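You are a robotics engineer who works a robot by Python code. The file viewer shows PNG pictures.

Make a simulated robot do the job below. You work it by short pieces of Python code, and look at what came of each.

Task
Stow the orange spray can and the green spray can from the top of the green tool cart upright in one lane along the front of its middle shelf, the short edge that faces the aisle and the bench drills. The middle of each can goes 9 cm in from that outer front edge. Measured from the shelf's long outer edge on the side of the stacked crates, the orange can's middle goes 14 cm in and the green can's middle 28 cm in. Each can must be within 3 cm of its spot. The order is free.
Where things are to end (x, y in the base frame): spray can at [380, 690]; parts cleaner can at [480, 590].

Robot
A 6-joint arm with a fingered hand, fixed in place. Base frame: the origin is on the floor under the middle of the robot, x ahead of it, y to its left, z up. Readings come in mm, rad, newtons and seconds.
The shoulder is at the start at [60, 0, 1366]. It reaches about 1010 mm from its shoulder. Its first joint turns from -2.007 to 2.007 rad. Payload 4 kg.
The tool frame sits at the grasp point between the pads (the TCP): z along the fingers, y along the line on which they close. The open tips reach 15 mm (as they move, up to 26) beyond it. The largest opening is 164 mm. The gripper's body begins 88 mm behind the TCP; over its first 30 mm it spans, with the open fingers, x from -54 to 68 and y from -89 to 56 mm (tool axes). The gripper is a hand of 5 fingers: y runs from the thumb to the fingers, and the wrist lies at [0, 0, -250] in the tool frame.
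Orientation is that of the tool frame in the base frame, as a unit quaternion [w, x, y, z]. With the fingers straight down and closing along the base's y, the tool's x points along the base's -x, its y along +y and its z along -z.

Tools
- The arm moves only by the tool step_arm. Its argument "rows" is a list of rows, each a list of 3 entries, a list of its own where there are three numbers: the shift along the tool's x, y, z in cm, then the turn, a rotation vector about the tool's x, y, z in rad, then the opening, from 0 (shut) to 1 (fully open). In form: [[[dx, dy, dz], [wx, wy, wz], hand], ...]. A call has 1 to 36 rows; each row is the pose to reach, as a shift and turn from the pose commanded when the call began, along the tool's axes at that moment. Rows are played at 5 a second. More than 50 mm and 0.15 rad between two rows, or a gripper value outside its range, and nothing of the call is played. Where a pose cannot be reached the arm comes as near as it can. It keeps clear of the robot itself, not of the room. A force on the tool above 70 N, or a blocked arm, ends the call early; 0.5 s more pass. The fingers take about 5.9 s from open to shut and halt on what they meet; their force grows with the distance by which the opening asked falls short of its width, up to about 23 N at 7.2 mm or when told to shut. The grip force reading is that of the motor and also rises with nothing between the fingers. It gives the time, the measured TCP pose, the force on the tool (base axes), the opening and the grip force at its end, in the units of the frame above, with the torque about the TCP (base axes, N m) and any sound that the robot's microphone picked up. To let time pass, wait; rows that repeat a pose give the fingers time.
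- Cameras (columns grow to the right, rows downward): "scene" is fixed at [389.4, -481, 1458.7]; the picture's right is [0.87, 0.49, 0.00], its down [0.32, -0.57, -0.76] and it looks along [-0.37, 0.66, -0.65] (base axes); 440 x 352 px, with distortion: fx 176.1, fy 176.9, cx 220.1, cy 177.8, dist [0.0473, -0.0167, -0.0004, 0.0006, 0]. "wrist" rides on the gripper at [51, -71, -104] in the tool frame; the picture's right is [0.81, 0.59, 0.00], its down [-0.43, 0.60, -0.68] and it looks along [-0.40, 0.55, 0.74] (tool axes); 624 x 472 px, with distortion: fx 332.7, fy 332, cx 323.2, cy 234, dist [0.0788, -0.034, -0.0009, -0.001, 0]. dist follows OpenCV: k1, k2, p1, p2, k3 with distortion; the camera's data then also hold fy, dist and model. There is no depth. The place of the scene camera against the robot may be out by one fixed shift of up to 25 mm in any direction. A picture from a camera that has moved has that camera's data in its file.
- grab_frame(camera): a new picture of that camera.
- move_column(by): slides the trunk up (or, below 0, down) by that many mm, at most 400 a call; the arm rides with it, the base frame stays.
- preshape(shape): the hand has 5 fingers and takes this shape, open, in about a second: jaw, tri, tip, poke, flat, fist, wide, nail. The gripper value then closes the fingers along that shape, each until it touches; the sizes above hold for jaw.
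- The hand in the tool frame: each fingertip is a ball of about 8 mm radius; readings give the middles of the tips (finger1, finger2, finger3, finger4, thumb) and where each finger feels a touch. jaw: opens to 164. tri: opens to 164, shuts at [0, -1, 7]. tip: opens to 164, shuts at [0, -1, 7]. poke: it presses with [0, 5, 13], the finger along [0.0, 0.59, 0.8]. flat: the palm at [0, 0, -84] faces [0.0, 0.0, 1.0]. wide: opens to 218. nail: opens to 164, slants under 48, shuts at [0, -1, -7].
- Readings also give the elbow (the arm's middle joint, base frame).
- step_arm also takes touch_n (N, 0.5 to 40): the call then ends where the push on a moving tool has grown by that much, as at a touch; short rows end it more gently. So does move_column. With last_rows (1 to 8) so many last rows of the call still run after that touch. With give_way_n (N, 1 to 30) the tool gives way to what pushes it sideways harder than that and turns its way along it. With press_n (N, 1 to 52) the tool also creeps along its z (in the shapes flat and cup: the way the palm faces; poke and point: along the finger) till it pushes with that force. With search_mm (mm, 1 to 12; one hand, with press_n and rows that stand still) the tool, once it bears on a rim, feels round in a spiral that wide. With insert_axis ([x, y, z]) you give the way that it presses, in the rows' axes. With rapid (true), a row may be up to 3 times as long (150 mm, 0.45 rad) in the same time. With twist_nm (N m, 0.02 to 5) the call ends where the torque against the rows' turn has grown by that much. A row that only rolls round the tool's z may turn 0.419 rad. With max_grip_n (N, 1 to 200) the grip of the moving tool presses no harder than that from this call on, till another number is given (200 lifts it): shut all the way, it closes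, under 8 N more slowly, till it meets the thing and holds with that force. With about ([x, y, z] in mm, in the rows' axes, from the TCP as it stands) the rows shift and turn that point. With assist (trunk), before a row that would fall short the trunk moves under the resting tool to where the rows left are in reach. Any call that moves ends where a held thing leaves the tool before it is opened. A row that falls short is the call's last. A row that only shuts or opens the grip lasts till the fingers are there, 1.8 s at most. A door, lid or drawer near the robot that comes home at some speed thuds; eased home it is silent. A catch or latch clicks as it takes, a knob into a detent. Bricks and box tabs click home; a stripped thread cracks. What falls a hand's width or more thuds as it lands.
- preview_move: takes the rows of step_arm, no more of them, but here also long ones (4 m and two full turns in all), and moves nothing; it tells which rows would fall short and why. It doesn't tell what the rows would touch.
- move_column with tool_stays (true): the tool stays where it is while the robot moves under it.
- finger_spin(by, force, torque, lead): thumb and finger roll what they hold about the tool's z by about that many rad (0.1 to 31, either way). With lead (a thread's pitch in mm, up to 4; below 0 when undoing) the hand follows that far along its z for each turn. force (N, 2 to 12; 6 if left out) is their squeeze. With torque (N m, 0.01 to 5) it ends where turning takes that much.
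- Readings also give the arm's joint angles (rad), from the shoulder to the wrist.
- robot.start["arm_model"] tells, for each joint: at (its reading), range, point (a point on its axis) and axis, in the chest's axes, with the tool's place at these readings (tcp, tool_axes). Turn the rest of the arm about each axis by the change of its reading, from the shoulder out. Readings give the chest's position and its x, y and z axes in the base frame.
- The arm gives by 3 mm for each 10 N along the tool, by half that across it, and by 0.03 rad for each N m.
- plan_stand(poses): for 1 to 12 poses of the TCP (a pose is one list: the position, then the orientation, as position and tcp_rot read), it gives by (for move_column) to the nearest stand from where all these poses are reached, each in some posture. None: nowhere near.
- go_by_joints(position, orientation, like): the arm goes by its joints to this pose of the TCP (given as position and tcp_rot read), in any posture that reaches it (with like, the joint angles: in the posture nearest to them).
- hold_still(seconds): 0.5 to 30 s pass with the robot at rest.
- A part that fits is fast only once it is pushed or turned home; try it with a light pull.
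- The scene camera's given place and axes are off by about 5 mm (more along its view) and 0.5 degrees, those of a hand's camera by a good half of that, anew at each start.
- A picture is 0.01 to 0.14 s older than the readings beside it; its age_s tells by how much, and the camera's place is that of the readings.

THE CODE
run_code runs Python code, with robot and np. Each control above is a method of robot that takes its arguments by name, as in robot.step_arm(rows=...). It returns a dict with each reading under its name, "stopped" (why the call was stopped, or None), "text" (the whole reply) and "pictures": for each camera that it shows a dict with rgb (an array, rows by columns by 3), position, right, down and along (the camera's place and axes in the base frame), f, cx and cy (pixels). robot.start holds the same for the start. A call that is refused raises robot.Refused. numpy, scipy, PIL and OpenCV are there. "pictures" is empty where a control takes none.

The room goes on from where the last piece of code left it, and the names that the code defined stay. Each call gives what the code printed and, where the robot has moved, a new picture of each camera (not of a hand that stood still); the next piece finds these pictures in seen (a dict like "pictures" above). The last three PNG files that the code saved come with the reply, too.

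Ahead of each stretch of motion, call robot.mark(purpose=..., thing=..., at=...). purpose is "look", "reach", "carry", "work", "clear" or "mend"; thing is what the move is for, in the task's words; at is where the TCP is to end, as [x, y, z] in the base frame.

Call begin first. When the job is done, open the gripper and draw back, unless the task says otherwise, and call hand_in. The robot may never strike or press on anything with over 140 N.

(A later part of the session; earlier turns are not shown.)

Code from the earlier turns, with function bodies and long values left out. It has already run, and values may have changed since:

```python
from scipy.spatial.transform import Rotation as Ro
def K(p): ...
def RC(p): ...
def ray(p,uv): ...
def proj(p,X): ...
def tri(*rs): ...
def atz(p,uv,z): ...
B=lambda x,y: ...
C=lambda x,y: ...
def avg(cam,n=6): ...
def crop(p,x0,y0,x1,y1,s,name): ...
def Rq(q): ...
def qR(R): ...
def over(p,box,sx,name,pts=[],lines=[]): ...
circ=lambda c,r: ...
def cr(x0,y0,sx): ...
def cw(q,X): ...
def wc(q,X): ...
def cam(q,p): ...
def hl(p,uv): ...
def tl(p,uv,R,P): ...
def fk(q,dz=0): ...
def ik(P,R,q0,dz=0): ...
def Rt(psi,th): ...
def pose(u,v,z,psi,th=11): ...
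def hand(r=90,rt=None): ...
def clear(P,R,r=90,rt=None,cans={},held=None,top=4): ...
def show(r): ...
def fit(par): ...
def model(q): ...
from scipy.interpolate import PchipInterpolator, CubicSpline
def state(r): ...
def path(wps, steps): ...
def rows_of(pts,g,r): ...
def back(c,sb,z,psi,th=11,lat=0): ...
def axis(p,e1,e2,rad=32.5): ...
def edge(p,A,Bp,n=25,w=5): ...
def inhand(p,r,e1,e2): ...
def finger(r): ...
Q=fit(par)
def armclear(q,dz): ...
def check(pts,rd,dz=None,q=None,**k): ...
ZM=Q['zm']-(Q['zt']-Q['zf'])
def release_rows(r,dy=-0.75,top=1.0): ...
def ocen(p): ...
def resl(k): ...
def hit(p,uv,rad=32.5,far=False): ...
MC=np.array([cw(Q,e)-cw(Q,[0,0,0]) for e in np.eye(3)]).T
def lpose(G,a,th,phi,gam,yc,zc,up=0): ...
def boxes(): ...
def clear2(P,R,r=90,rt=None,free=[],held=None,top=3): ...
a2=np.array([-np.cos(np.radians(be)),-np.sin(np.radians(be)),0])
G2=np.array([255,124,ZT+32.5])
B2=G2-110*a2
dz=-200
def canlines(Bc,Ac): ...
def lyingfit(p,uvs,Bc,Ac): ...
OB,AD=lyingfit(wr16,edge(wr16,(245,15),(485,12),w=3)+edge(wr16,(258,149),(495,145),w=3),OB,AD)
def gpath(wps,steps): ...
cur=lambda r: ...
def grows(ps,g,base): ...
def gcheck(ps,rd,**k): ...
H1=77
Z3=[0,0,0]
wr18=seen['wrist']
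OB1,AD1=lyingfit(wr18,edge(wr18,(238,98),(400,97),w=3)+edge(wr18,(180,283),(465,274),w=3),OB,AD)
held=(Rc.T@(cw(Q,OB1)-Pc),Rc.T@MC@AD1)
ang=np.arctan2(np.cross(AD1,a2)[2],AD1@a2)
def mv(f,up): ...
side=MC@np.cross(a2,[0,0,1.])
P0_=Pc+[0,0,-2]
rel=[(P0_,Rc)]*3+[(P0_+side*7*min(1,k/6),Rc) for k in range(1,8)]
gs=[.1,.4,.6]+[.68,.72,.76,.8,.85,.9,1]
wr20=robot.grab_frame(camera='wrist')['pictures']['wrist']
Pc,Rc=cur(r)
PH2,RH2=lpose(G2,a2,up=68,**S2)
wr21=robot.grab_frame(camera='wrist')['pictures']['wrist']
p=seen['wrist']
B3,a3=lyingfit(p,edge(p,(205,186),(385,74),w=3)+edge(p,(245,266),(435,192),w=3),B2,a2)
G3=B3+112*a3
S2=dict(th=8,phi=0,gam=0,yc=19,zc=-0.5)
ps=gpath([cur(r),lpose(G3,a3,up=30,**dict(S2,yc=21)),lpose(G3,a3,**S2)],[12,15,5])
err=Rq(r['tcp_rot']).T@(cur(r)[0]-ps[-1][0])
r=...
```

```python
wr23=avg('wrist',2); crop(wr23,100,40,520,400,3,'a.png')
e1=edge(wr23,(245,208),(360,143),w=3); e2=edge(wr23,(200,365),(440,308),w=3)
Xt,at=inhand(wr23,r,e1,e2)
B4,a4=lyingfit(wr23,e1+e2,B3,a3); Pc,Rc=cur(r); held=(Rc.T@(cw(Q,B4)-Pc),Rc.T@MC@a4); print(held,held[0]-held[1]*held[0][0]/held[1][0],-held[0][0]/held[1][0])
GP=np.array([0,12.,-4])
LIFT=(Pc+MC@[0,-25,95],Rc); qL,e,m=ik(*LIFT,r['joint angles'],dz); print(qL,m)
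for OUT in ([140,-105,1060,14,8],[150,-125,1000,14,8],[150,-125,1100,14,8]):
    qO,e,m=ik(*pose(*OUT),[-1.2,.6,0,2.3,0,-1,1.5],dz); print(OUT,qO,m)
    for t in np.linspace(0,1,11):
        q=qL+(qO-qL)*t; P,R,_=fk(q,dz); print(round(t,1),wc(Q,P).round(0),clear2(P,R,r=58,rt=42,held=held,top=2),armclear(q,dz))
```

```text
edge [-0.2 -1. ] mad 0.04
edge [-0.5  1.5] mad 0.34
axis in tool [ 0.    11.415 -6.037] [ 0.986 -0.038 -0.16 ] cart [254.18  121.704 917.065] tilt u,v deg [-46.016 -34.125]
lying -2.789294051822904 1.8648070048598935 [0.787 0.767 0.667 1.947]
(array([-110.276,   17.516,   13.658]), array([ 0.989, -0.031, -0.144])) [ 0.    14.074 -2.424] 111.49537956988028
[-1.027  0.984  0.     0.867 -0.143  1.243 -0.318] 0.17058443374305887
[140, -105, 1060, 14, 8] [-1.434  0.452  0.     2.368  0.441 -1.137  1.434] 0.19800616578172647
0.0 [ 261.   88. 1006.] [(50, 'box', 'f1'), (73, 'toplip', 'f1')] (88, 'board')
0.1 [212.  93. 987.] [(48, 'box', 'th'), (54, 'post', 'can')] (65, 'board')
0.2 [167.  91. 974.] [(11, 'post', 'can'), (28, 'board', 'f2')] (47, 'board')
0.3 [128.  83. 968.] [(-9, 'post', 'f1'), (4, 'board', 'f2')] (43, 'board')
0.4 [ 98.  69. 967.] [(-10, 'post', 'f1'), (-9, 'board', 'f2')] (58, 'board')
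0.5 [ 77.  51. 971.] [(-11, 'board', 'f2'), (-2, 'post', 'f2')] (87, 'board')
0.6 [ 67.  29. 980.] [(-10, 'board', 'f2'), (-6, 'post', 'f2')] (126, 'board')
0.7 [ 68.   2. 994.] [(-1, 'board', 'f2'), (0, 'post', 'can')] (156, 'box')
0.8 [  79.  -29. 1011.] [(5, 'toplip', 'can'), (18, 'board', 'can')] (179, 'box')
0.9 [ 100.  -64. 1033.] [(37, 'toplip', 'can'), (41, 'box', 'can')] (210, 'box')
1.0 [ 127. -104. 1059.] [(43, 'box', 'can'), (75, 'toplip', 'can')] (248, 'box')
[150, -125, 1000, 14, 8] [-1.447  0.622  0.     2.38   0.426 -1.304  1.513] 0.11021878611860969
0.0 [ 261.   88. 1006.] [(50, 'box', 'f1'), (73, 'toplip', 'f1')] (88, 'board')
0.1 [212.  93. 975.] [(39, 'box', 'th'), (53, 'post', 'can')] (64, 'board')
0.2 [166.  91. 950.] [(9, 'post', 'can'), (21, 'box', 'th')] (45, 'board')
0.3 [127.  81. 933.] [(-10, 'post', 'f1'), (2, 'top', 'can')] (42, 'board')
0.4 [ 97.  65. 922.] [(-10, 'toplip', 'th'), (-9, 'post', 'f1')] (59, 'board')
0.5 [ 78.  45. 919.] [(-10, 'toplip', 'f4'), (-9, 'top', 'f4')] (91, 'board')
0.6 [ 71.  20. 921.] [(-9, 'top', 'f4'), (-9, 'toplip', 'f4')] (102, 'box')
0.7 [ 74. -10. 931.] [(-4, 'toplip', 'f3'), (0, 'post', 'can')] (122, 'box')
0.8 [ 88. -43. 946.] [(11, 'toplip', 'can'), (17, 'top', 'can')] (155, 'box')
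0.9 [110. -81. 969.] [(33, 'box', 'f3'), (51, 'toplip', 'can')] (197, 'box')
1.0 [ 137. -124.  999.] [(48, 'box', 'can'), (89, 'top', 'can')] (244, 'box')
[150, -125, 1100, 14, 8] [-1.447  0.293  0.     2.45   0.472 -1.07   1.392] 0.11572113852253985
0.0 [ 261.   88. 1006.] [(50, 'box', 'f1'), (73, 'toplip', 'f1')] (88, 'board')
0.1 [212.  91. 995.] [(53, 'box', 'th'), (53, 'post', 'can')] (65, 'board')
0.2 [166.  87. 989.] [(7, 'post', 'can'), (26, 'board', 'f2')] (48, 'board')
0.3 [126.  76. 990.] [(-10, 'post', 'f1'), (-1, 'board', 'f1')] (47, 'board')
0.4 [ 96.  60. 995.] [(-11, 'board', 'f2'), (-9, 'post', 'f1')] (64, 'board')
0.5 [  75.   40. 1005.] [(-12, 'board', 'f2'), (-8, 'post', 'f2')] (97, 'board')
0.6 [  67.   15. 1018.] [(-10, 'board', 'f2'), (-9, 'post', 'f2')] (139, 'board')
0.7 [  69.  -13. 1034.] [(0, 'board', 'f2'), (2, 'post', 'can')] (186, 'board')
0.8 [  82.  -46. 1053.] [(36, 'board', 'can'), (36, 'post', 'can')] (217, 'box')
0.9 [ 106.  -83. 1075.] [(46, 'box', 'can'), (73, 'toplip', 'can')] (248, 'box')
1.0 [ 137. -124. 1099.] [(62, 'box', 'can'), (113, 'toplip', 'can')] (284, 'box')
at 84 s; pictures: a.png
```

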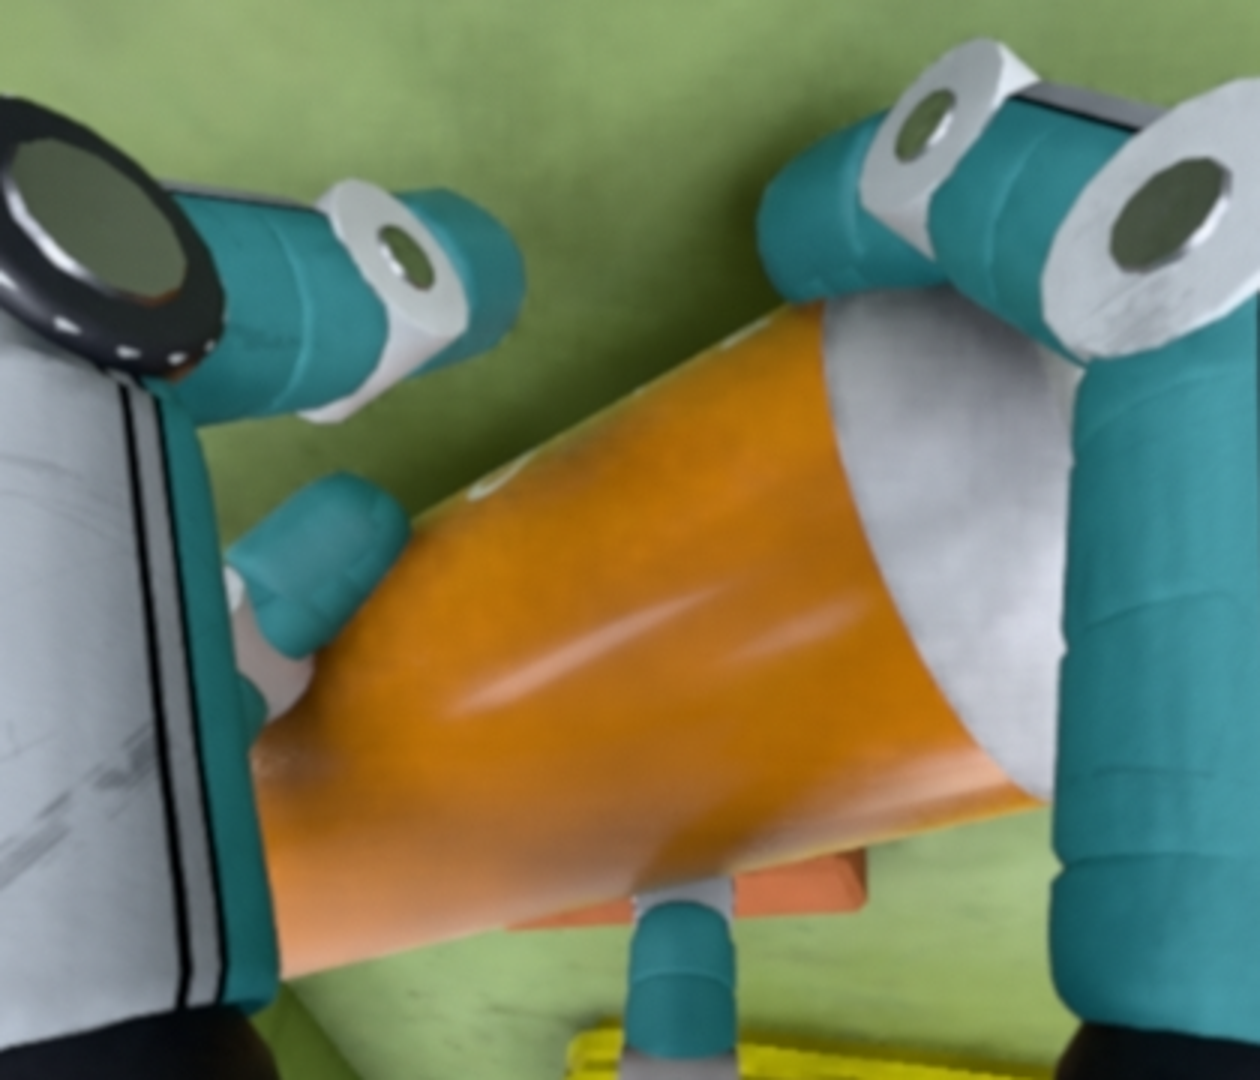

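```python
GP=np.array([0,12.5,-4]); OUT=[140,-108,1045,18,8.5]
qO,e,m=ik(*pose(*OUT),[-1.2,.6,0,2.3,0,-1,1.5],dz); print(qO,m)
qG=ik(Pc,Rc,r['joint angles'],dz)[0]; qA=ik(Pc+MC@[0,-2,35],Rc,qG,dz)[0]; qL=ik(Pc+MC@[3,-22,100],Rc,qG,dz)[0]; qL[5]-=.1; qL[4]=-.11; qL[6]+=.05
QW=np.array([qG,qA,qL,[-1.02,.52,0,1.72,0,0.15,.55],[-1.15,.33,0,2.24,.08,-.75,1.3],qO]); steps=[7,18,32,41,38,12]
def jpath(QW,steps):
    F=[fk(q,dz)[:2] for q in QW]
    L=lambda F:np.array([max(np.linalg.norm(b[0]-a[0]),300*Ro.from_matrix(a[1].T@b[1]).magnitude()) for a,b in zip(F[:-1],F[1:])])
    S=np.r_[0,np.cumsum(L(F))]; f=PchipInterpolator(S,QW); ss=np.linspace(0,S[-1],400)
    T=np.r_[0,np.cumsum(L([fk(q,dz)[:2] for q in f(ss)])/np.interp(ss[1:],S,steps))]; n=int(np.ceil(T[-1]))
    return f(np.interp(np.linspace(0,T[-1],n+1)[1:],T,ss))
QS=jpath(QW,steps); ps=[]
for q in QS:
    P,R,_=fk(q,dz); R=Ro.from_matrix(R).as_matrix(); ps.append((P,R)); print(wc(Q,P).round(0),q[4:].round(2),clear2(P,R,r=58,rt=36,held=held,top=2),armclear(q,dz))
rows=grows(ps,0,(Pc,Rc)); print(len(rows)); print(robot.preview_move(rows=rows)['text'])
```

```text
[-1.396  0.481  0.     2.384  0.318 -1.159  1.485] 0.18120153603242617
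[262. 111. 920.] [-0.15  1.21 -0.32] [(8, 'top', 'can'), (36, 'box', 'f1')] (88, 'board')
[262. 110. 931.] [-0.14  1.22 -0.32] [(20, 'top', 'can'), (39, 'box', 'f1')] (88, 'board')
[261. 111. 947.] [-0.14  1.23 -0.32] [(36, 'top', 'can'), (44, 'box', 'f1')] (88, 'board')
[259. 113. 967.] [-0.14  1.22 -0.32] [(52, 'box', 'f1'), (56, 'top', 'can')] (89, 'board')
[255. 114. 991.] [-0.13  1.2  -0.3 ] [(64, 'box', 'f1'), (77, 'toplip', 'f1')] (90, 'board')
[ 249.  112. 1019.] [-0.1   1.14 -0.26] [(78, 'box', 'f1'), (88, 'board', 'can')] (92, 'board')
[ 244.  109. 1035.] [-0.09  1.04 -0.18] [(80, 'board', 'can'), (88, 'post', 'can')] (97, 'board')
[ 241.  106. 1042.] [-0.07  0.93 -0.1 ] [(75, 'board', 'can'), (84, 'post', 'can')] (101, 'board')
[ 238.  104. 1045.] [-0.06  0.82 -0.01] [(72, 'board', 'can'), (82, 'post', 'can')] (106, 'board')
[ 236.  101. 1046.] [-0.05  0.71  0.09] [(70, 'board', 'can'), (80, 'post', 'can')] (113, 'board')
[ 235.   97. 1046.] [-0.04  0.59  0.18] [(69, 'board', 'can'), (80, 'post', 'can')] (121, 'board')
[ 234.   92. 1046.] [-0.03  0.47  0.28] [(70, 'board', 'can'), (80, 'post', 'can')] (131, 'board')
[ 233.   87. 1046.] [-0.02  0.35  0.38] [(73, 'board', 'can'), (77, 'box', 'th')] (143, 'board')
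[ 234.   80. 1047.] [-0.01  0.23  0.48] [(75, 'box', 'th'), (77, 'board', 'can')] (156, 'board')
[ 235.   72. 1050.] [0.   0.11 0.58] [(66, 'box', 'can'), (83, 'board', 'can')] (171, 'board')
[ 234.   64. 1056.] [ 0.01 -0.01  0.69] [(52, 'box', 'can'), (73, 'toplip', 'can')] (185, 'board')
[ 230.   54. 1064.] [ 0.02 -0.13  0.8 ] [(42, 'box', 'can'), (67, 'toplip', 'can')] (198, 'board')
[ 224.   42. 1073.] [ 0.03 -0.24  0.9 ] [(37, 'box', 'can'), (64, 'toplip', 'can')] (207, 'box')
[ 216.   30. 1082.] [ 0.04 -0.36  1.01] [(35, 'box', 'can'), (64, 'toplip', 'can')] (208, 'box')
[ 206.   15. 1091.] [ 0.05 -0.48  1.11] [(37, 'box', 'can'), (66, 'toplip', 'can')] (211, 'box')
[ 196.   -1. 1099.] [ 0.06 -0.61  1.21] [(40, 'box', 'can'), (70, 'toplip', 'can')] (214, 'box')
[ 185.  -20. 1105.] [ 0.08 -0.75  1.3 ] [(46, 'box', 'can'), (75, 'toplip', 'can')] (218, 'box')
[ 168.  -42. 1097.] [ 0.13 -0.89  1.37] [(42, 'box', 'can'), (69, 'toplip', 'can')] (219, 'box')
[ 154.  -60. 1084.] [ 0.18 -0.97  1.41] [(29, 'box', 'can'), (61, 'toplip', 'can')] (222, 'box')
[ 144.  -75. 1071.] [ 0.22 -1.03  1.44] [(19, 'box', 'can'), (58, 'toplip', 'can')] (225, 'box')
[ 137.  -87. 1061.] [ 0.26 -1.08  1.46] [(24, 'box', 'can'), (61, 'toplip', 'can')] (230, 'box')
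[ 131.  -98. 1052.] [ 0.29 -1.12  1.47] [(35, 'box', 'can'), (67, 'toplip', 'can')] (235, 'box')
[ 127. -108. 1044.] [ 0.32 -1.16  1.48] [(45, 'box', 'can'), (74, 'toplip', 'can')] (240, 'box')
28
every row is in reach
fingertips at the last pose, as now bent (base frame): [[217.0, 579.0, 1082.0], [279.0, 549.0, 1073.0], [278.0, 540.0, 1012.0], [211.0, 570.0, 1008.0], [197.0, 583.0, 1045.0]]
at 86 s; pictures: scene, wrist
```

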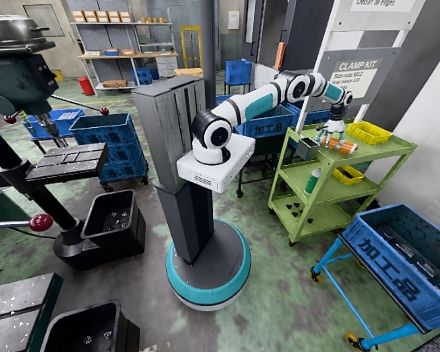

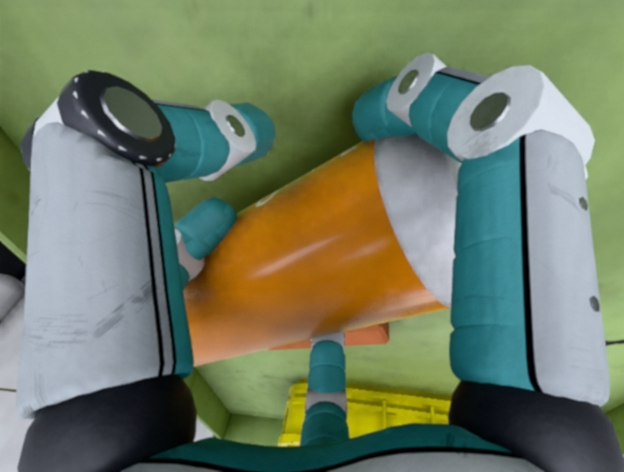

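```python
robot.mark(purpose='carry',thing='orange spray can',at=pose(140,92,ZM+113,15,8.5)[0].tolist())
r=robot.step_arm(rows=grows([(Pc+[0,0,z],Rc) for z in (2,7,15,25,33)],0,(Pc,Rc)),max_grip_n=200); show(r); r24=r
wr24=robot.grab_frame(camera='wrist')['pictures']['wrist']
Xt,at=inhand(wr24,r,edge(wr24,(245,208),(360,143),w=5),edge(wr24,(200,365),(440,308),w=5))
```

```text
t: 87.7
position: [483.0, 621.8, 942.7]
tcp_rot: [0.066, 0.092, 0.994, -0.008]
force: [0.3, 0.8, -3.3]
ft_torque: [-0.02, 0.09, 0.01]
finger_gap: 78.0
gripper_force: 22.7
shape: jaw
fingertips: [[32.4, -18.3, 1.9], [27.6, 43.7, 7.2], [-30.1, 48.6, 7.1], [-35.0, -24.6, 3.7], [0.3, -39.3, 4.6]]
touch: [[47.4, -17.5, -14.8], [26.7, 41.1, 1.9], [-30.3, 44.3, 6.7], [-35.0, -20.0, 4.4], -]
joint angles: [-1.014, 1.147, 0.0, 0.73, -0.131, 1.22, -0.332]
elbow: [241.4, 286.4, 1278.4]
joints allow a turn about the tool's z of: [3.316, -2.618]
trunk travel left (down, up): [-695.0, 295.0]
chest position: [0.5, 4.9, 1167.5]
chest axes: [[1.0, 0.0, -0.0014], [0.0, 1.0, -0.0036], [0.0014, 0.0036, 1.0]]
cart [253.793 123.028 946.618]
edge [-3.9  9.9] mad 0.14
edge [ 3.9 -2.2] mad 1.19
axis in tool [ 0.     9.319 -6.357] [-0.994 -0.094  0.06 ] cart [255.32  120.231 948.965] tilt u,v deg [50.052 27.571]
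at 88 s; pictures: scene, wrist
```

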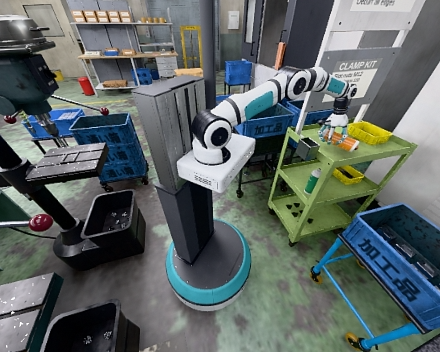

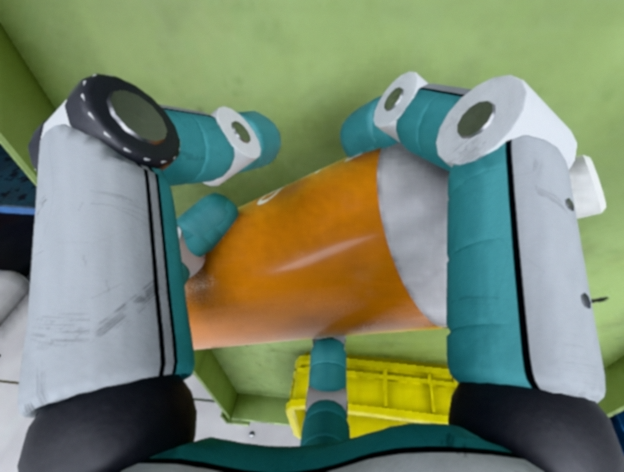

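```python
wr24=avg('wrist',2)
def inhand(p,r,e1,e2):
    X,a=axis(p,e1,e2); P,R=cur(r); Xt=R.T@(X-P); at=R.T@a; at*=np.sign(at[0]); Xt=Xt-at*Xt[0]/at[0]
    print('axis in tool',Xt,at,'cart',wc(Q,P+R@Xt),'dir in cart',MC.T@R@at); return Xt,at
Xt,at=inhand(wr24,r,edge(wr24,(243,205),(340,160),w=3),edge(wr24,(196,349),(440,327),w=3))
inhand(seen['wrist'],r,edge(seen['wrist'],(243,205),(340,160),w=3),edge(seen['wrist'],(196,349),(440,327),w=3))
def labelh(p,r,Xt,at,uvs):
    P,R=cur(r); out=[]
    for uv in uvs:
        o,d=tl(cam(Q,p),uv,R,P); o=o-Xt; op=o-at*(o@at); dp=d-at*(d@at); t=np.roots([dp@dp,2*op@dp,op@op-32.5**2]).real.min(); out.append(157-(o+t*d)@at)
    print('h',np.round(out,1)); return np.mean(out)
hh=labelh(wr24,r,Xt,at,[(378,190),(388,255),(415,303)]); held=(Xt-hh*at,at)
crop(wr24,100,40,620,400,2,'a.png')
Pc,Rc=cur(r); GP=Xt.copy(); OUT=[138,-108,1080,18,6]
qO,e,m=ik(*pose(*OUT),[-1.2,.6,0,2.3,0,-1,1.5],dz); print(qO,m)
qA=ik(Pc,Rc,r['joint angles'],dz)[0]
QS=jpath(np.array([qA,qL,[-1.01,.49,0,1.72,0,0.15,.55],[-1.14,.31,0,2.24,.08,-.76,1.3],qO]),[10,30,39,36,11]); ps=[]
for q in QS:
    P,R,_=fk(q,dz); R=Ro.from_matrix(R).as_matrix(); ps.append((P,R)); print(wc(Q,P).round(0),q[4:].round(2),clear2(P,R,r=58,rt=36,held=held,top=2))
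rows=grows(ps,0,(Pc,Rc)); print(len(rows)); print(robot.preview_move(rows=rows)['text'])
```

```text
edge [-0.5 -0.3] mad 0.11
edge [0.  1.1] mad 0.2
axis in tool [ 0.     7.885 -8.694] [ 0.964 -0.019 -0.265] cart [255.866 118.878 951.288] dir in cart [-0.808 -0.573  0.135]
edge [-0.5 -0.3] mad 0.13
edge [0.  1.1] mad 0.14
axis in tool [ 0.     7.943 -8.943] [ 0.964 -0.019 -0.265] cart [255.806 118.908 951.534] dir in cart [-0.809 -0.573  0.135]
h [118.2 119.4 118.5]
[-1.385  0.41   0.     2.39   0.311 -1.139  1.468] 0.17549966979412002
[260. 114. 954.] [-0.13  1.24 -0.33] [(34, 'top', 'can'), (48, 'box', 'f1')]
[257. 114. 968.] [-0.13  1.23 -0.32] [(48, 'top', 'can'), (53, 'box', 'f1')]
[255. 114. 985.] [-0.12  1.21 -0.31] [(62, 'box', 'f1'), (66, 'top', 'can')]
[ 251.  113. 1008.] [-0.11  1.17 -0.28] [(72, 'box', 'f1'), (83, 'toplipR', 'can')]
[ 247.  109. 1029.] [-0.1   1.08 -0.22] [(84, 'box', 'f1'), (94, 'board', 'can')]
[ 245.  107. 1041.] [-0.08  0.98 -0.14] [(90, 'board', 'can'), (93, 'box', 'f1')]
[ 243.  105. 1048.] [-0.07  0.88 -0.07] [(87, 'board', 'can'), (94, 'post', 'can')]
[ 241.  103. 1053.] [-0.06  0.79  0.01] [(85, 'board', 'can'), (93, 'post', 'can')]
[ 240.  101. 1057.] [-0.05  0.69  0.1 ] [(84, 'board', 'can'), (92, 'post', 'can')]
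[ 240.   99. 1061.] [-0.04  0.58  0.18] [(84, 'board', 'can'), (92, 'post', 'can')]
[ 239.   95. 1063.] [-0.03  0.48  0.27] [(85, 'board', 'can'), (93, 'post', 'can')]
[ 239.   91. 1066.] [-0.02  0.38  0.36] [(88, 'board', 'can'), (93, 'post', 'f1')]
[ 240.   86. 1068.] [-0.01  0.27  0.45] [(89, 'board', 'f1'), (94, 'post', 'f1')]
[ 241.   80. 1071.] [-0.    0.15  0.55] [(82, 'box', 'can'), (91, 'board', 'f1')]
[ 241.   72. 1074.] [0.01 0.04 0.64] [(69, 'box', 'can'), (87, 'toplip', 'can')]
[ 238.   64. 1080.] [ 0.02 -0.07  0.74] [(58, 'box', 'can'), (81, 'toplip', 'can')]
[ 234.   55. 1088.] [ 0.02 -0.18  0.84] [(51, 'box', 'can'), (77, 'toplip', 'can')]
[ 227.   44. 1096.] [ 0.03 -0.29  0.94] [(47, 'box', 'can'), (75, 'toplip', 'can')]
[ 219.   32. 1104.] [ 0.04 -0.4   1.04] [(46, 'box', 'can'), (75, 'toplip', 'can')]
[ 210.   18. 1111.] [ 0.05 -0.51  1.13] [(47, 'box', 'can'), (78, 'toplip', 'can')]
[ 200.    2. 1117.] [ 0.06 -0.64  1.22] [(50, 'box', 'can'), (81, 'toplip', 'can')]
[ 190.  -17. 1121.] [ 0.08 -0.77  1.31] [(53, 'box', 'can'), (84, 'toplip', 'can')]
[ 173.  -39. 1114.] [ 0.13 -0.89  1.37] [(48, 'box', 'can'), (82, 'toplip', 'can')]
[ 159.  -56. 1105.] [ 0.18 -0.96  1.4 ] [(41, 'box', 'can'), (77, 'toplip', 'can')]
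[ 148.  -70. 1097.] [ 0.22 -1.02  1.42] [(36, 'box', 'can'), (73, 'toplip', 'can')]
[ 139.  -82. 1090.] [ 0.25 -1.07  1.44] [(38, 'box', 'can'), (71, 'toplip', 'can')]
[ 133.  -93. 1084.] [ 0.28 -1.11  1.46] [(43, 'box', 'can'), (73, 'toplip', 'can')]
[ 128. -102. 1079.] [ 0.31 -1.14  1.47] [(49, 'box', 'can'), (76, 'toplip', 'can')]
28
every row is in reach
fingertips at the last pose, as now bent (base frame): [[221.0, 577.0, 1110.0], [279.0, 552.0, 1104.0], [281.0, 544.0, 1048.0], [213.0, 574.0, 1043.0], [203.0, 584.0, 1077.0]]
at 91 s; pictures: scene, wrist, a.png
```

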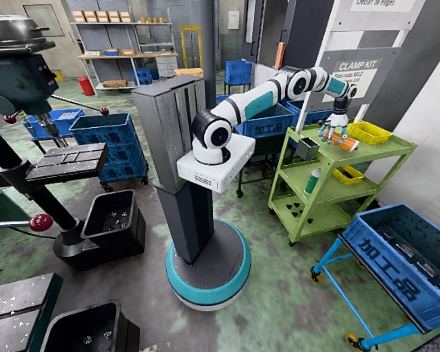

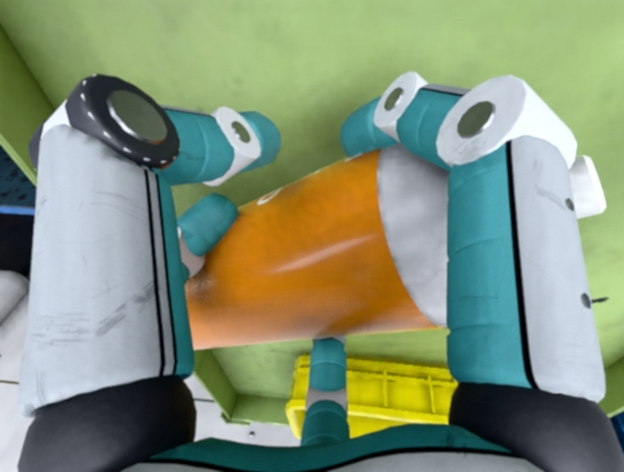

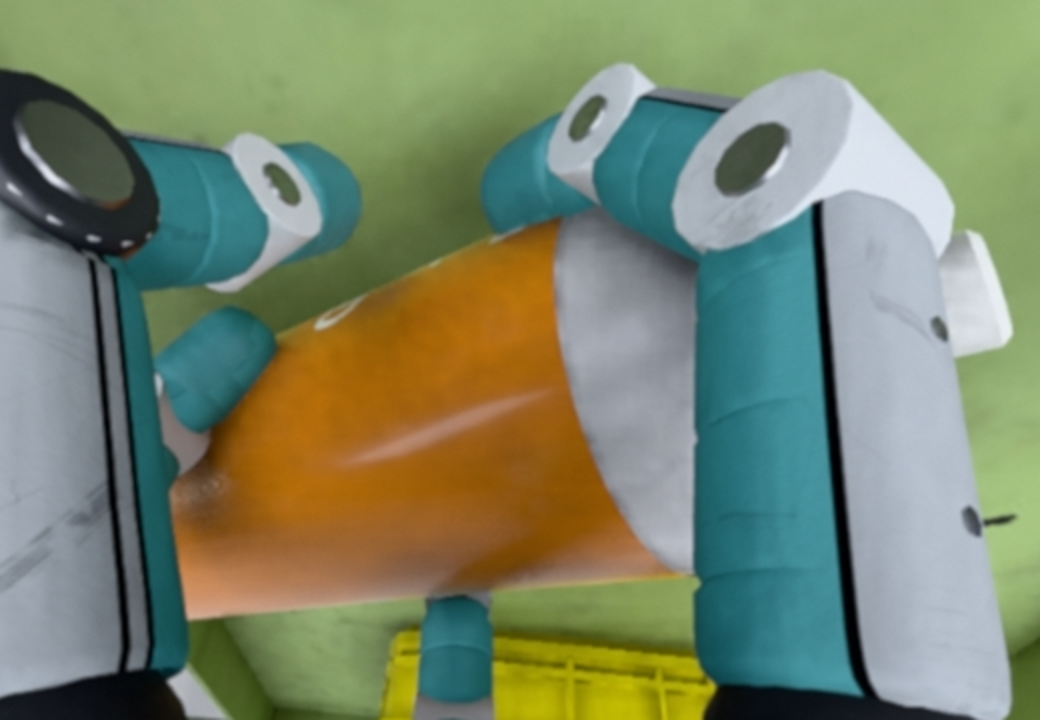

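```python
OUT=[138,-108,1085,18,14]
qO,e,m=ik(*pose(*OUT),[-1.2,.6,0,2.3,0,-1,1.5],dz); print(qO,m)
QS=jpath(np.array([qA,qL,[-1.01,.49,0,1.72,0,0.15,.55],[-1.14,.29,0,2.22,.08,-.68,1.28],qO]),[10,30,39,36,11]); print(QS[:,5].round(2))
ps=[(fk(q,dz)[0],Ro.from_matrix(fk(q,dz)[1]).as_matrix()) for q in QS]
cl=min(clear2(P,R,r=58,rt=36,held=held,top=1)[0] for P,R in ps); print(cl); assert cl[0]>=30
rows=grows(ps,0,(Pc,Rc)); t=robot.preview_move(rows=rows)['text']; assert 'every row is in reach' in t
r=robot.step_arm(rows=rows); show(r); r25=r
```

```text
[-1.38   0.303  0.     2.387  0.348 -0.896  1.417] 0.17903370789242912
[ 1.24  1.23  1.21  1.17  1.07  0.97  0.87  0.76  0.66  0.56  0.45  0.34  0.23  0.12  0.01 -0.1  -0.21 -0.32 -0.42 -0.54 -0.66 -0.75 -0.8  -0.83
 -0.86 -0.88 -0.9 ]
(34, 'top', 'can')
t: 98.9
position: [233.7, 561.9, 1082.0]
tcp_rot: [-0.321, 0.67, 0.414, 0.526]
force: [-0.3, 0.0, -3.5]
ft_torque: [0.06, 0.01, -0.04]
finger_gap: 77.8
gripper_force: 22.1
shape: jaw
fingertips: [[29.8, -18.4, 1.9], [25.9, 42.5, 6.4], [-29.4, 48.4, 6.7], [-35.3, -26.6, 2.4], [0.3, -39.3, 4.6]]
touch: [[47.0, -18.4, -16.1], [26.4, 41.3, 1.3], [-29.8, 43.1, 7.0], [-34.7, -21.1, 4.4], -]
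joint angles: [-1.386, 0.302, 0.0, 2.403, 0.351, -0.915, 1.417]
elbow: [87.3, 136.9, 1495.5]
joints allow a turn about the tool's z of: [1.571, -4.363]
trunk travel left (down, up): [-695.0, 295.0]
chest position: [0.1, 2.2, 1166.7]
chest axes: [[1.0, 0.0, -0.0002], [0.0, 1.0, -0.0025], [0.0002, 0.0025, 1.0]]
cart [ 136.849 -110.875 1084.134]
at 99 s; pictures: scene, wrist
```

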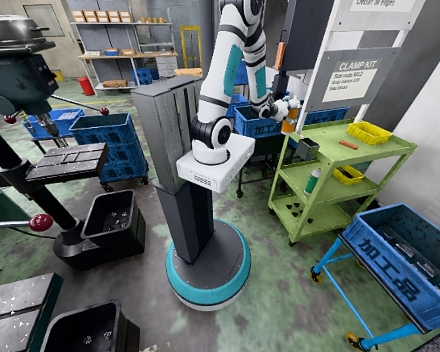

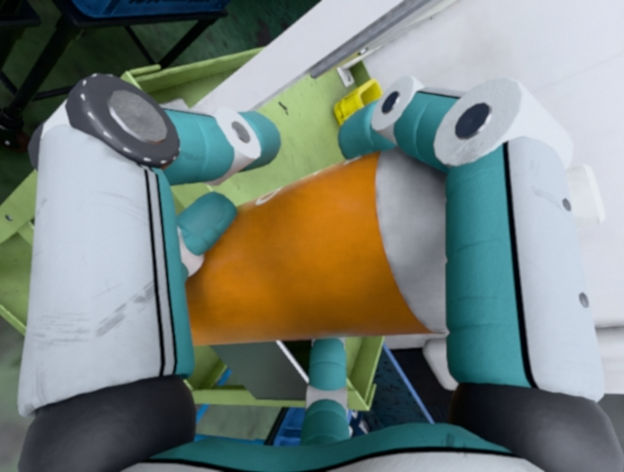

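```python
p=seen['wrist']; Xt,at=inhand(p,r,edge(p,(243,204),(338,163),w=3),edge(p,(196,346),(440,333),w=3)); hh=labelh(p,r,Xt,at,[(376,190),(385,255),(412,305)]); held=(Xt-hh*at,at); GP=Xt.copy()
Pc,Rc=cur(r); st=state(r); by=float(626+hh-st[2]); print(by)
cl=min(clear2(Pc+[0,0,z],Rc,r=58,rt=36,held=held,top=1)[0] for z in np.linspace(0,by,30)); print(cl); assert cl[0]>20 and hh<126
r=robot.move_column(by=by); show(r); r26=r
wr26=avg('wrist',2); p=wr26
Xt,at=inhand(p,r,edge(p,(243,204),(338,163),w=3),edge(p,(196,346),(440,333),w=3))
over(cam(Q,wr26),(0,0,624,472),2,'a.png',lines=model(Q)[:-4])
Pc,Rc=cur(r)
over(cam(Q,avg('scene',3)),(240,120,350,230),10,'b.png',lines=canlines(wc(Q,Pc+Rc@(Xt-hh*at)),MC.T@Rc@at))
```

```text
edge [0.1 1.3] mad 0.31
edge [-0.8 -0.1] mad 0.12
axis in tool [-0.    11.639 -9.969] [ 0.961  0.011 -0.276] cart [ 140.8   -110.891 1084.461] dir in cart [ 0.016 -0.033  0.999]
h [120.1 120.5 119. ]
-338.58576554296553
(33, 'box', 'f2')
t: 105.5
position: [233.8, 562.3, 744.3]
tcp_rot: [-0.321, 0.67, 0.413, 0.527]
force: [-0.3, 0.5, -3.5]
ft_torque: [0.06, 0.04, 0.0]
finger_gap: 77.8
gripper_force: 22.8
shape: jaw
fingertips: [[29.8, -18.4, 1.9], [25.9, 42.5, 6.4], [-29.4, 48.4, 6.7], [-35.3, -26.6, 2.4], [0.3, -39.3, 4.6]]
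touch: [[46.8, -18.1, -16.2], [26.0, 41.7, 0.8], [-30.1, 43.9, 7.2], [-34.9, -21.0, 3.2], -]
joint angles: [-1.388, 0.3, 0.0, 2.4, 0.354, -0.911, 1.414]
elbow: [88.3, 138.5, 1158.8]
trunk travel left (down, up): [-357.0, 633.0]
chest position: [0.2, 2.5, 828.3]
chest axes: [[1.0, 0.0, -0.0001], [0.0, 1.0, -0.0026], [0.0001, 0.0026, 1.0]]
cart [ 140.579 -110.569  746.739]
edge [-0.3  0. ] mad 0.76
edge [-1.2  1.4] mad 0.2
axis in tool [  0.     10.054 -10.528] [ 0.958 -0.008 -0.285] cart [ 139.237 -111.573  746.864] dir in cart [ 0.003 -0.05   0.999]
at 107 s; pictures: scene, wrist, a.png, b.png
```

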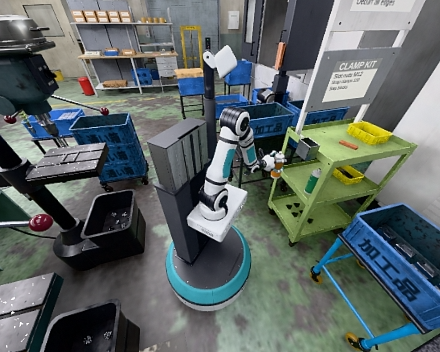

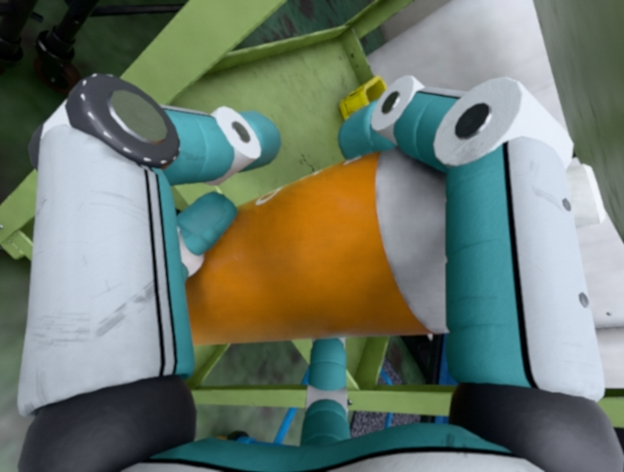

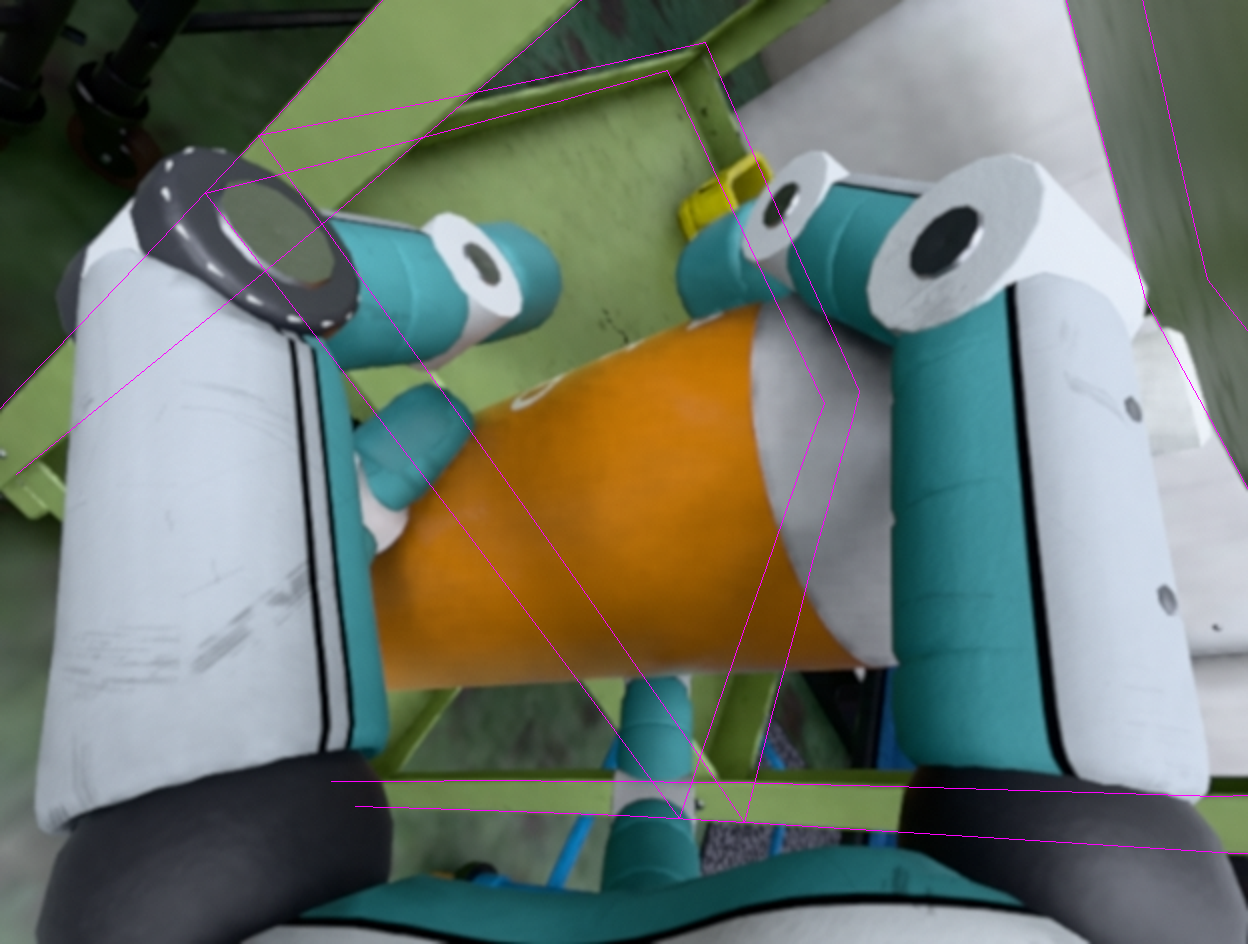

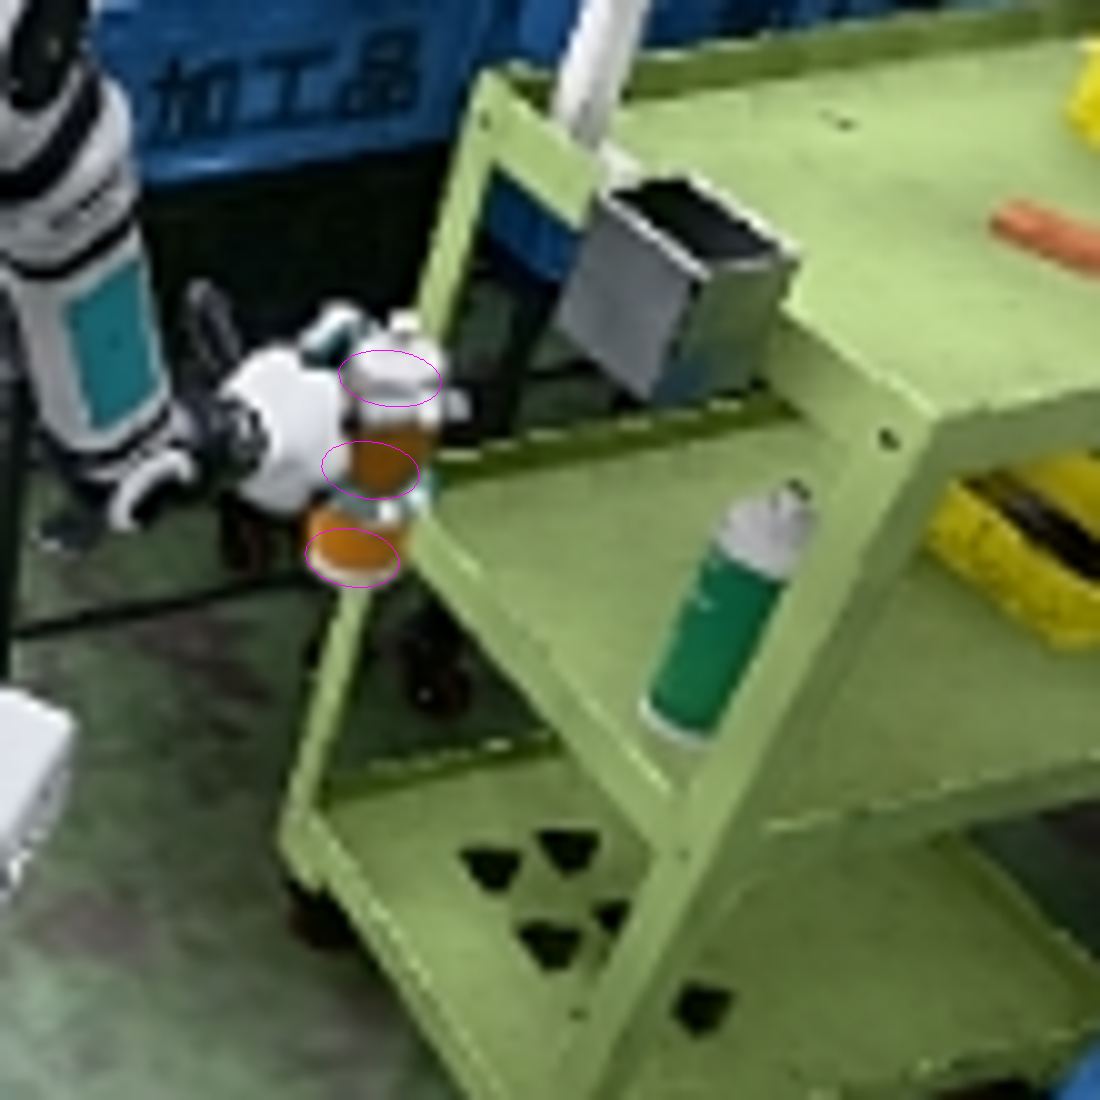

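```python
GP=np.array([0,10.5,-10.]); hh=120; st=state(r); GS=(287.5,93,ZM,ZM+204)
p5=path([st,[140,-35,744,18,15],[139,42,741,18,15.5],[138,84,720,18,15.5],[138,90,ZM+hh+9,18,15.5]],[14,30,26,18,8])
check(p5,r,r=58,rt=36,held=(hh,204),cans=dict(g=GS))
assert all(c[0]>=18 for a in p5 for c in clear(*pose(*a),r=58,rt=36,held=(hh,204),cans=dict(g=GS)) if c[1]!='mid')
P,R=pose(138,90,ZM+hh-1,18,15.5); print('open',clear(P-7.5*R[:,1],R,cans=dict(g=GS)))
robot.mark(purpose='carry',thing='orange spray can',at=P.tolist())
r=robot.step_arm(rows=rows_of(p5,0,r)); show(r); r27=r
assert r['stopped'] is None
dn=Rq(r['tcp_rot']).T@np.array([0,0,-1.])
r=robot.step_arm(rows=[[(dn*0.25*k).tolist(),[0,0,0],0] for k in range(1,8)],touch_n=2.5); show(r); r28=r
```

```text
[140. -96. 746.  18.  14.] lim 0.21 [(67, 'box', 'f2'), (72, 'midlip', 'can'), (91, 'top', 'can')] arm (194, 'box')
[140. -77. 746.  18.  14.] lim 0.26 [(56, 'midlip', 'can'), (58, 'box', 'f2'), (80, 'legL', 'f1')] arm (175, 'box')
[140. -53. 745.  18.  15.] lim 0.33 [(40, 'midlip', 'can'), (55, 'box', 'f2'), (63, 'top', 'can')] arm (152, 'box')
[140. -25. 744.  18.  15.] lim 0.41 [(33, 'midlip', 'can'), (47, 'top', 'can'), (47, 'toplip', 'can')] arm (124, 'box')
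[140.   3. 743.  18.  15.] lim 0.49 [(33, 'midlip', 'can'), (41, 'legL', 'th'), (45, 'top', 'f1')] arm (97, 'box')
[139.  30. 742.  18.  15.] lim 0.57 [(32, 'midlip', 'can'), (34, 'legL', 'th'), (40, 'top', 'f1')] arm (72, 'box')
[139.  55. 738.  18.  16.] lim 0.65 [(29, 'legL', 'th'), (33, 'midlip', 'can'), (43, 'top', 'f1')] arm (51, 'box')
[138.  75. 729.  18.  16.] lim 0.72 [(31, 'legL', 'th'), (40, 'box', 'wristj'), (42, 'midlip', 'can')] arm (40, 'box')
[138.  86. 715.  18.  16.] lim 0.76 [(30, 'legL', 'cam'), (42, 'box', 'wristj'), (42, 'mid', 'can')] arm (39, 'box')
[138.  89. 701.  18.  16.] lim 0.74 [(29, 'legL', 'cam'), (29, 'mid', 'can'), (45, 'midlip', 'f4')] arm (44, 'box')
[138.  90. 690.  18.  16.] lim 0.73 [(18, 'mid', 'can'), (29, 'legL', 'cam'), (36, 'midlip', 'f4')] arm (48, 'box')
[138.  90. 682.  18.  16.] lim 0.71 [(9, 'mid', 'can'), (28, 'midlip', 'f4'), (29, 'legL', 'cam')] arm (52, 'box')
open [(19, 'midlip', 'f4'), (23, 'legL', 'cam'), (23, 'mid', 'f4'), (32, 'legL2', 'th')]
t: 109.6
position: [375.5, 704.9, 677.7]
tcp_rot: [-0.317, 0.678, 0.417, 0.515]
force: [0.5, 0.1, -3.9]
ft_torque: [0.07, 0.03, 0.01]
finger_gap: 77.8
gripper_force: 22.9
shape: jaw
fingertips: [[29.8, -18.4, 1.9], [25.9, 42.5, 6.4], [-29.4, 48.4, 6.7], [-35.3, -26.6, 2.4], [0.3, -39.3, 4.6]]
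touch: [[47.3, -17.7, -15.5], [25.8, 41.2, 1.1], [-30.2, 42.8, 7.1], [-35.4, -21.2, 3.9], -]
joint angles: [-1.171, 0.756, 0.0, 1.789, 0.105, -0.705, 1.51]
elbow: [164.5, 248.6, 1059.1]
joints allow a turn about the tool's z of: [1.396, -4.538]
trunk travel left (down, up): [-357.0, 633.0]
chest position: [-0.3, 2.6, 827.0]
chest axes: [[1.0, 0.0, -0.0008], [0.0, 1.0, -0.0033], [0.0008, 0.0033, 1.0]]
cart [139.422  90.191 680.377]
t: 111.3
position: [374.5, 705.3, 670.6]
tcp_rot: [-0.316, 0.678, 0.418, 0.515]
force: [-0.2, -0.2, 0.7]
ft_torque: [-0.03, 0.03, -0.03]
finger_gap: 77.5
gripper_force: 23.1
shape: jaw
fingertips: [[31.9, -18.6, 2.2], [27.4, 43.6, 5.3], [-29.3, 48.3, 7.3], [-34.0, -26.5, 2.5], [0.3, -39.3, 4.6]]
touch: [[47.2, -18.0, -15.4], [26.8, 40.5, 0.6], [-28.9, 42.2, 6.8], [-34.3, -20.9, 3.4], -]
joint angles: [-1.173, 0.768, 0.0, 1.784, 0.105, -0.712, 1.51]
elbow: [168.1, 254.2, 1054.2]
joints allow a turn about the tool's z of: [1.396, -4.538]
trunk travel left (down, up): [-357.0, 633.0]
chest position: [-0.4, 2.4, 827.0]
chest axes: [[1.0, 0.0, -0.0006], [0.0, 1.0, -0.003], [0.0006, 0.003, 1.0]]
stopped in row 5: the force on the tool changed by as much as was asked; the commanded pose now lies on the row's line, as far along as the tool got
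cart [138.426  89.776 673.316]
at 111 s; pictures: scene, wrist
```

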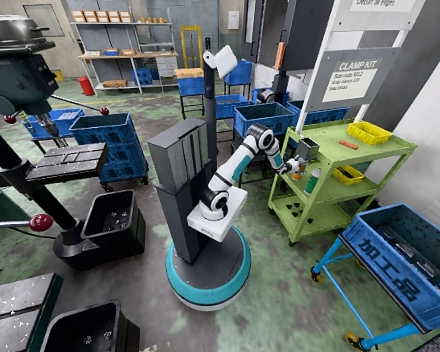

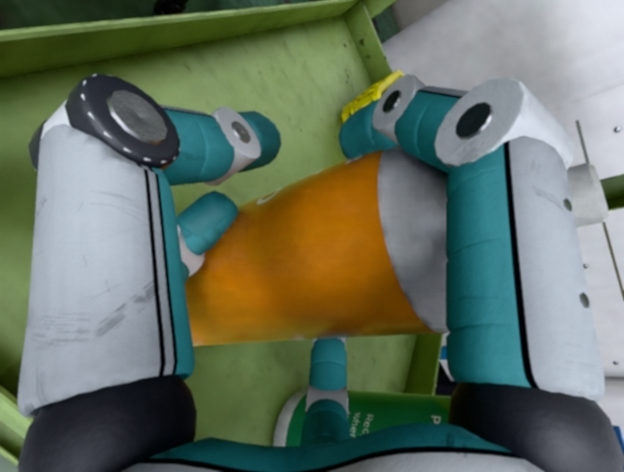

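```python
END=[205,-95,735,16,12]
robot.mark(purpose='clear',thing='orange spray can',at=pose(*END)[0].tolist())
rows=[[Z3,Z3,.4],[Z3,Z3,.58]]+[[[0,-.7*min(1,k/7),0],Z3,min(1,.6+.045*k)] for k in range(1,10)]
r=robot.step_arm(rows=rows); show(r); r29=r
wr29=avg('wrist',2); crop(wr29,0,0,624,472,2,'a.png')
```

```text
t: 121.9
position: [370.5, 710.4, 669.5]
tcp_rot: [-0.316, 0.679, 0.417, 0.515]
force: [0.0, 0.7, 0.4]
mean force: [-0.23, 0.02, -0.08]
ft_torque: [-0.02, 0.01, 0.03]
finger_gap: 163.6
gripper_force: 0.2
shape: jaw
fingertips: [[86.4, -28.5, 6.9], [52.8, 73.6, 6.9], [-52.4, 73.3, 7.3], [-85.1, -27.9, 6.9], [0.3, -90.1, 6.8]]
joint angles: [-1.183, 0.775, 0.0, 1.777, 0.12, -0.712, 1.499]
elbow: [163.7, 249.5, 1053.0]
joints allow a turn about the tool's z of: [1.396, -4.363]
trunk travel left (down, up): [-357.0, 633.0]
chest position: [-0.4, 2.4, 827.0]
chest axes: [[1.0, 0.0, -0.0006], [0.0, 1.0, -0.003], [0.0006, 0.003, 1.0]]
cart [131.984  90.545 672.202]
at 122 s; pictures: scene, wrist, a.png
```

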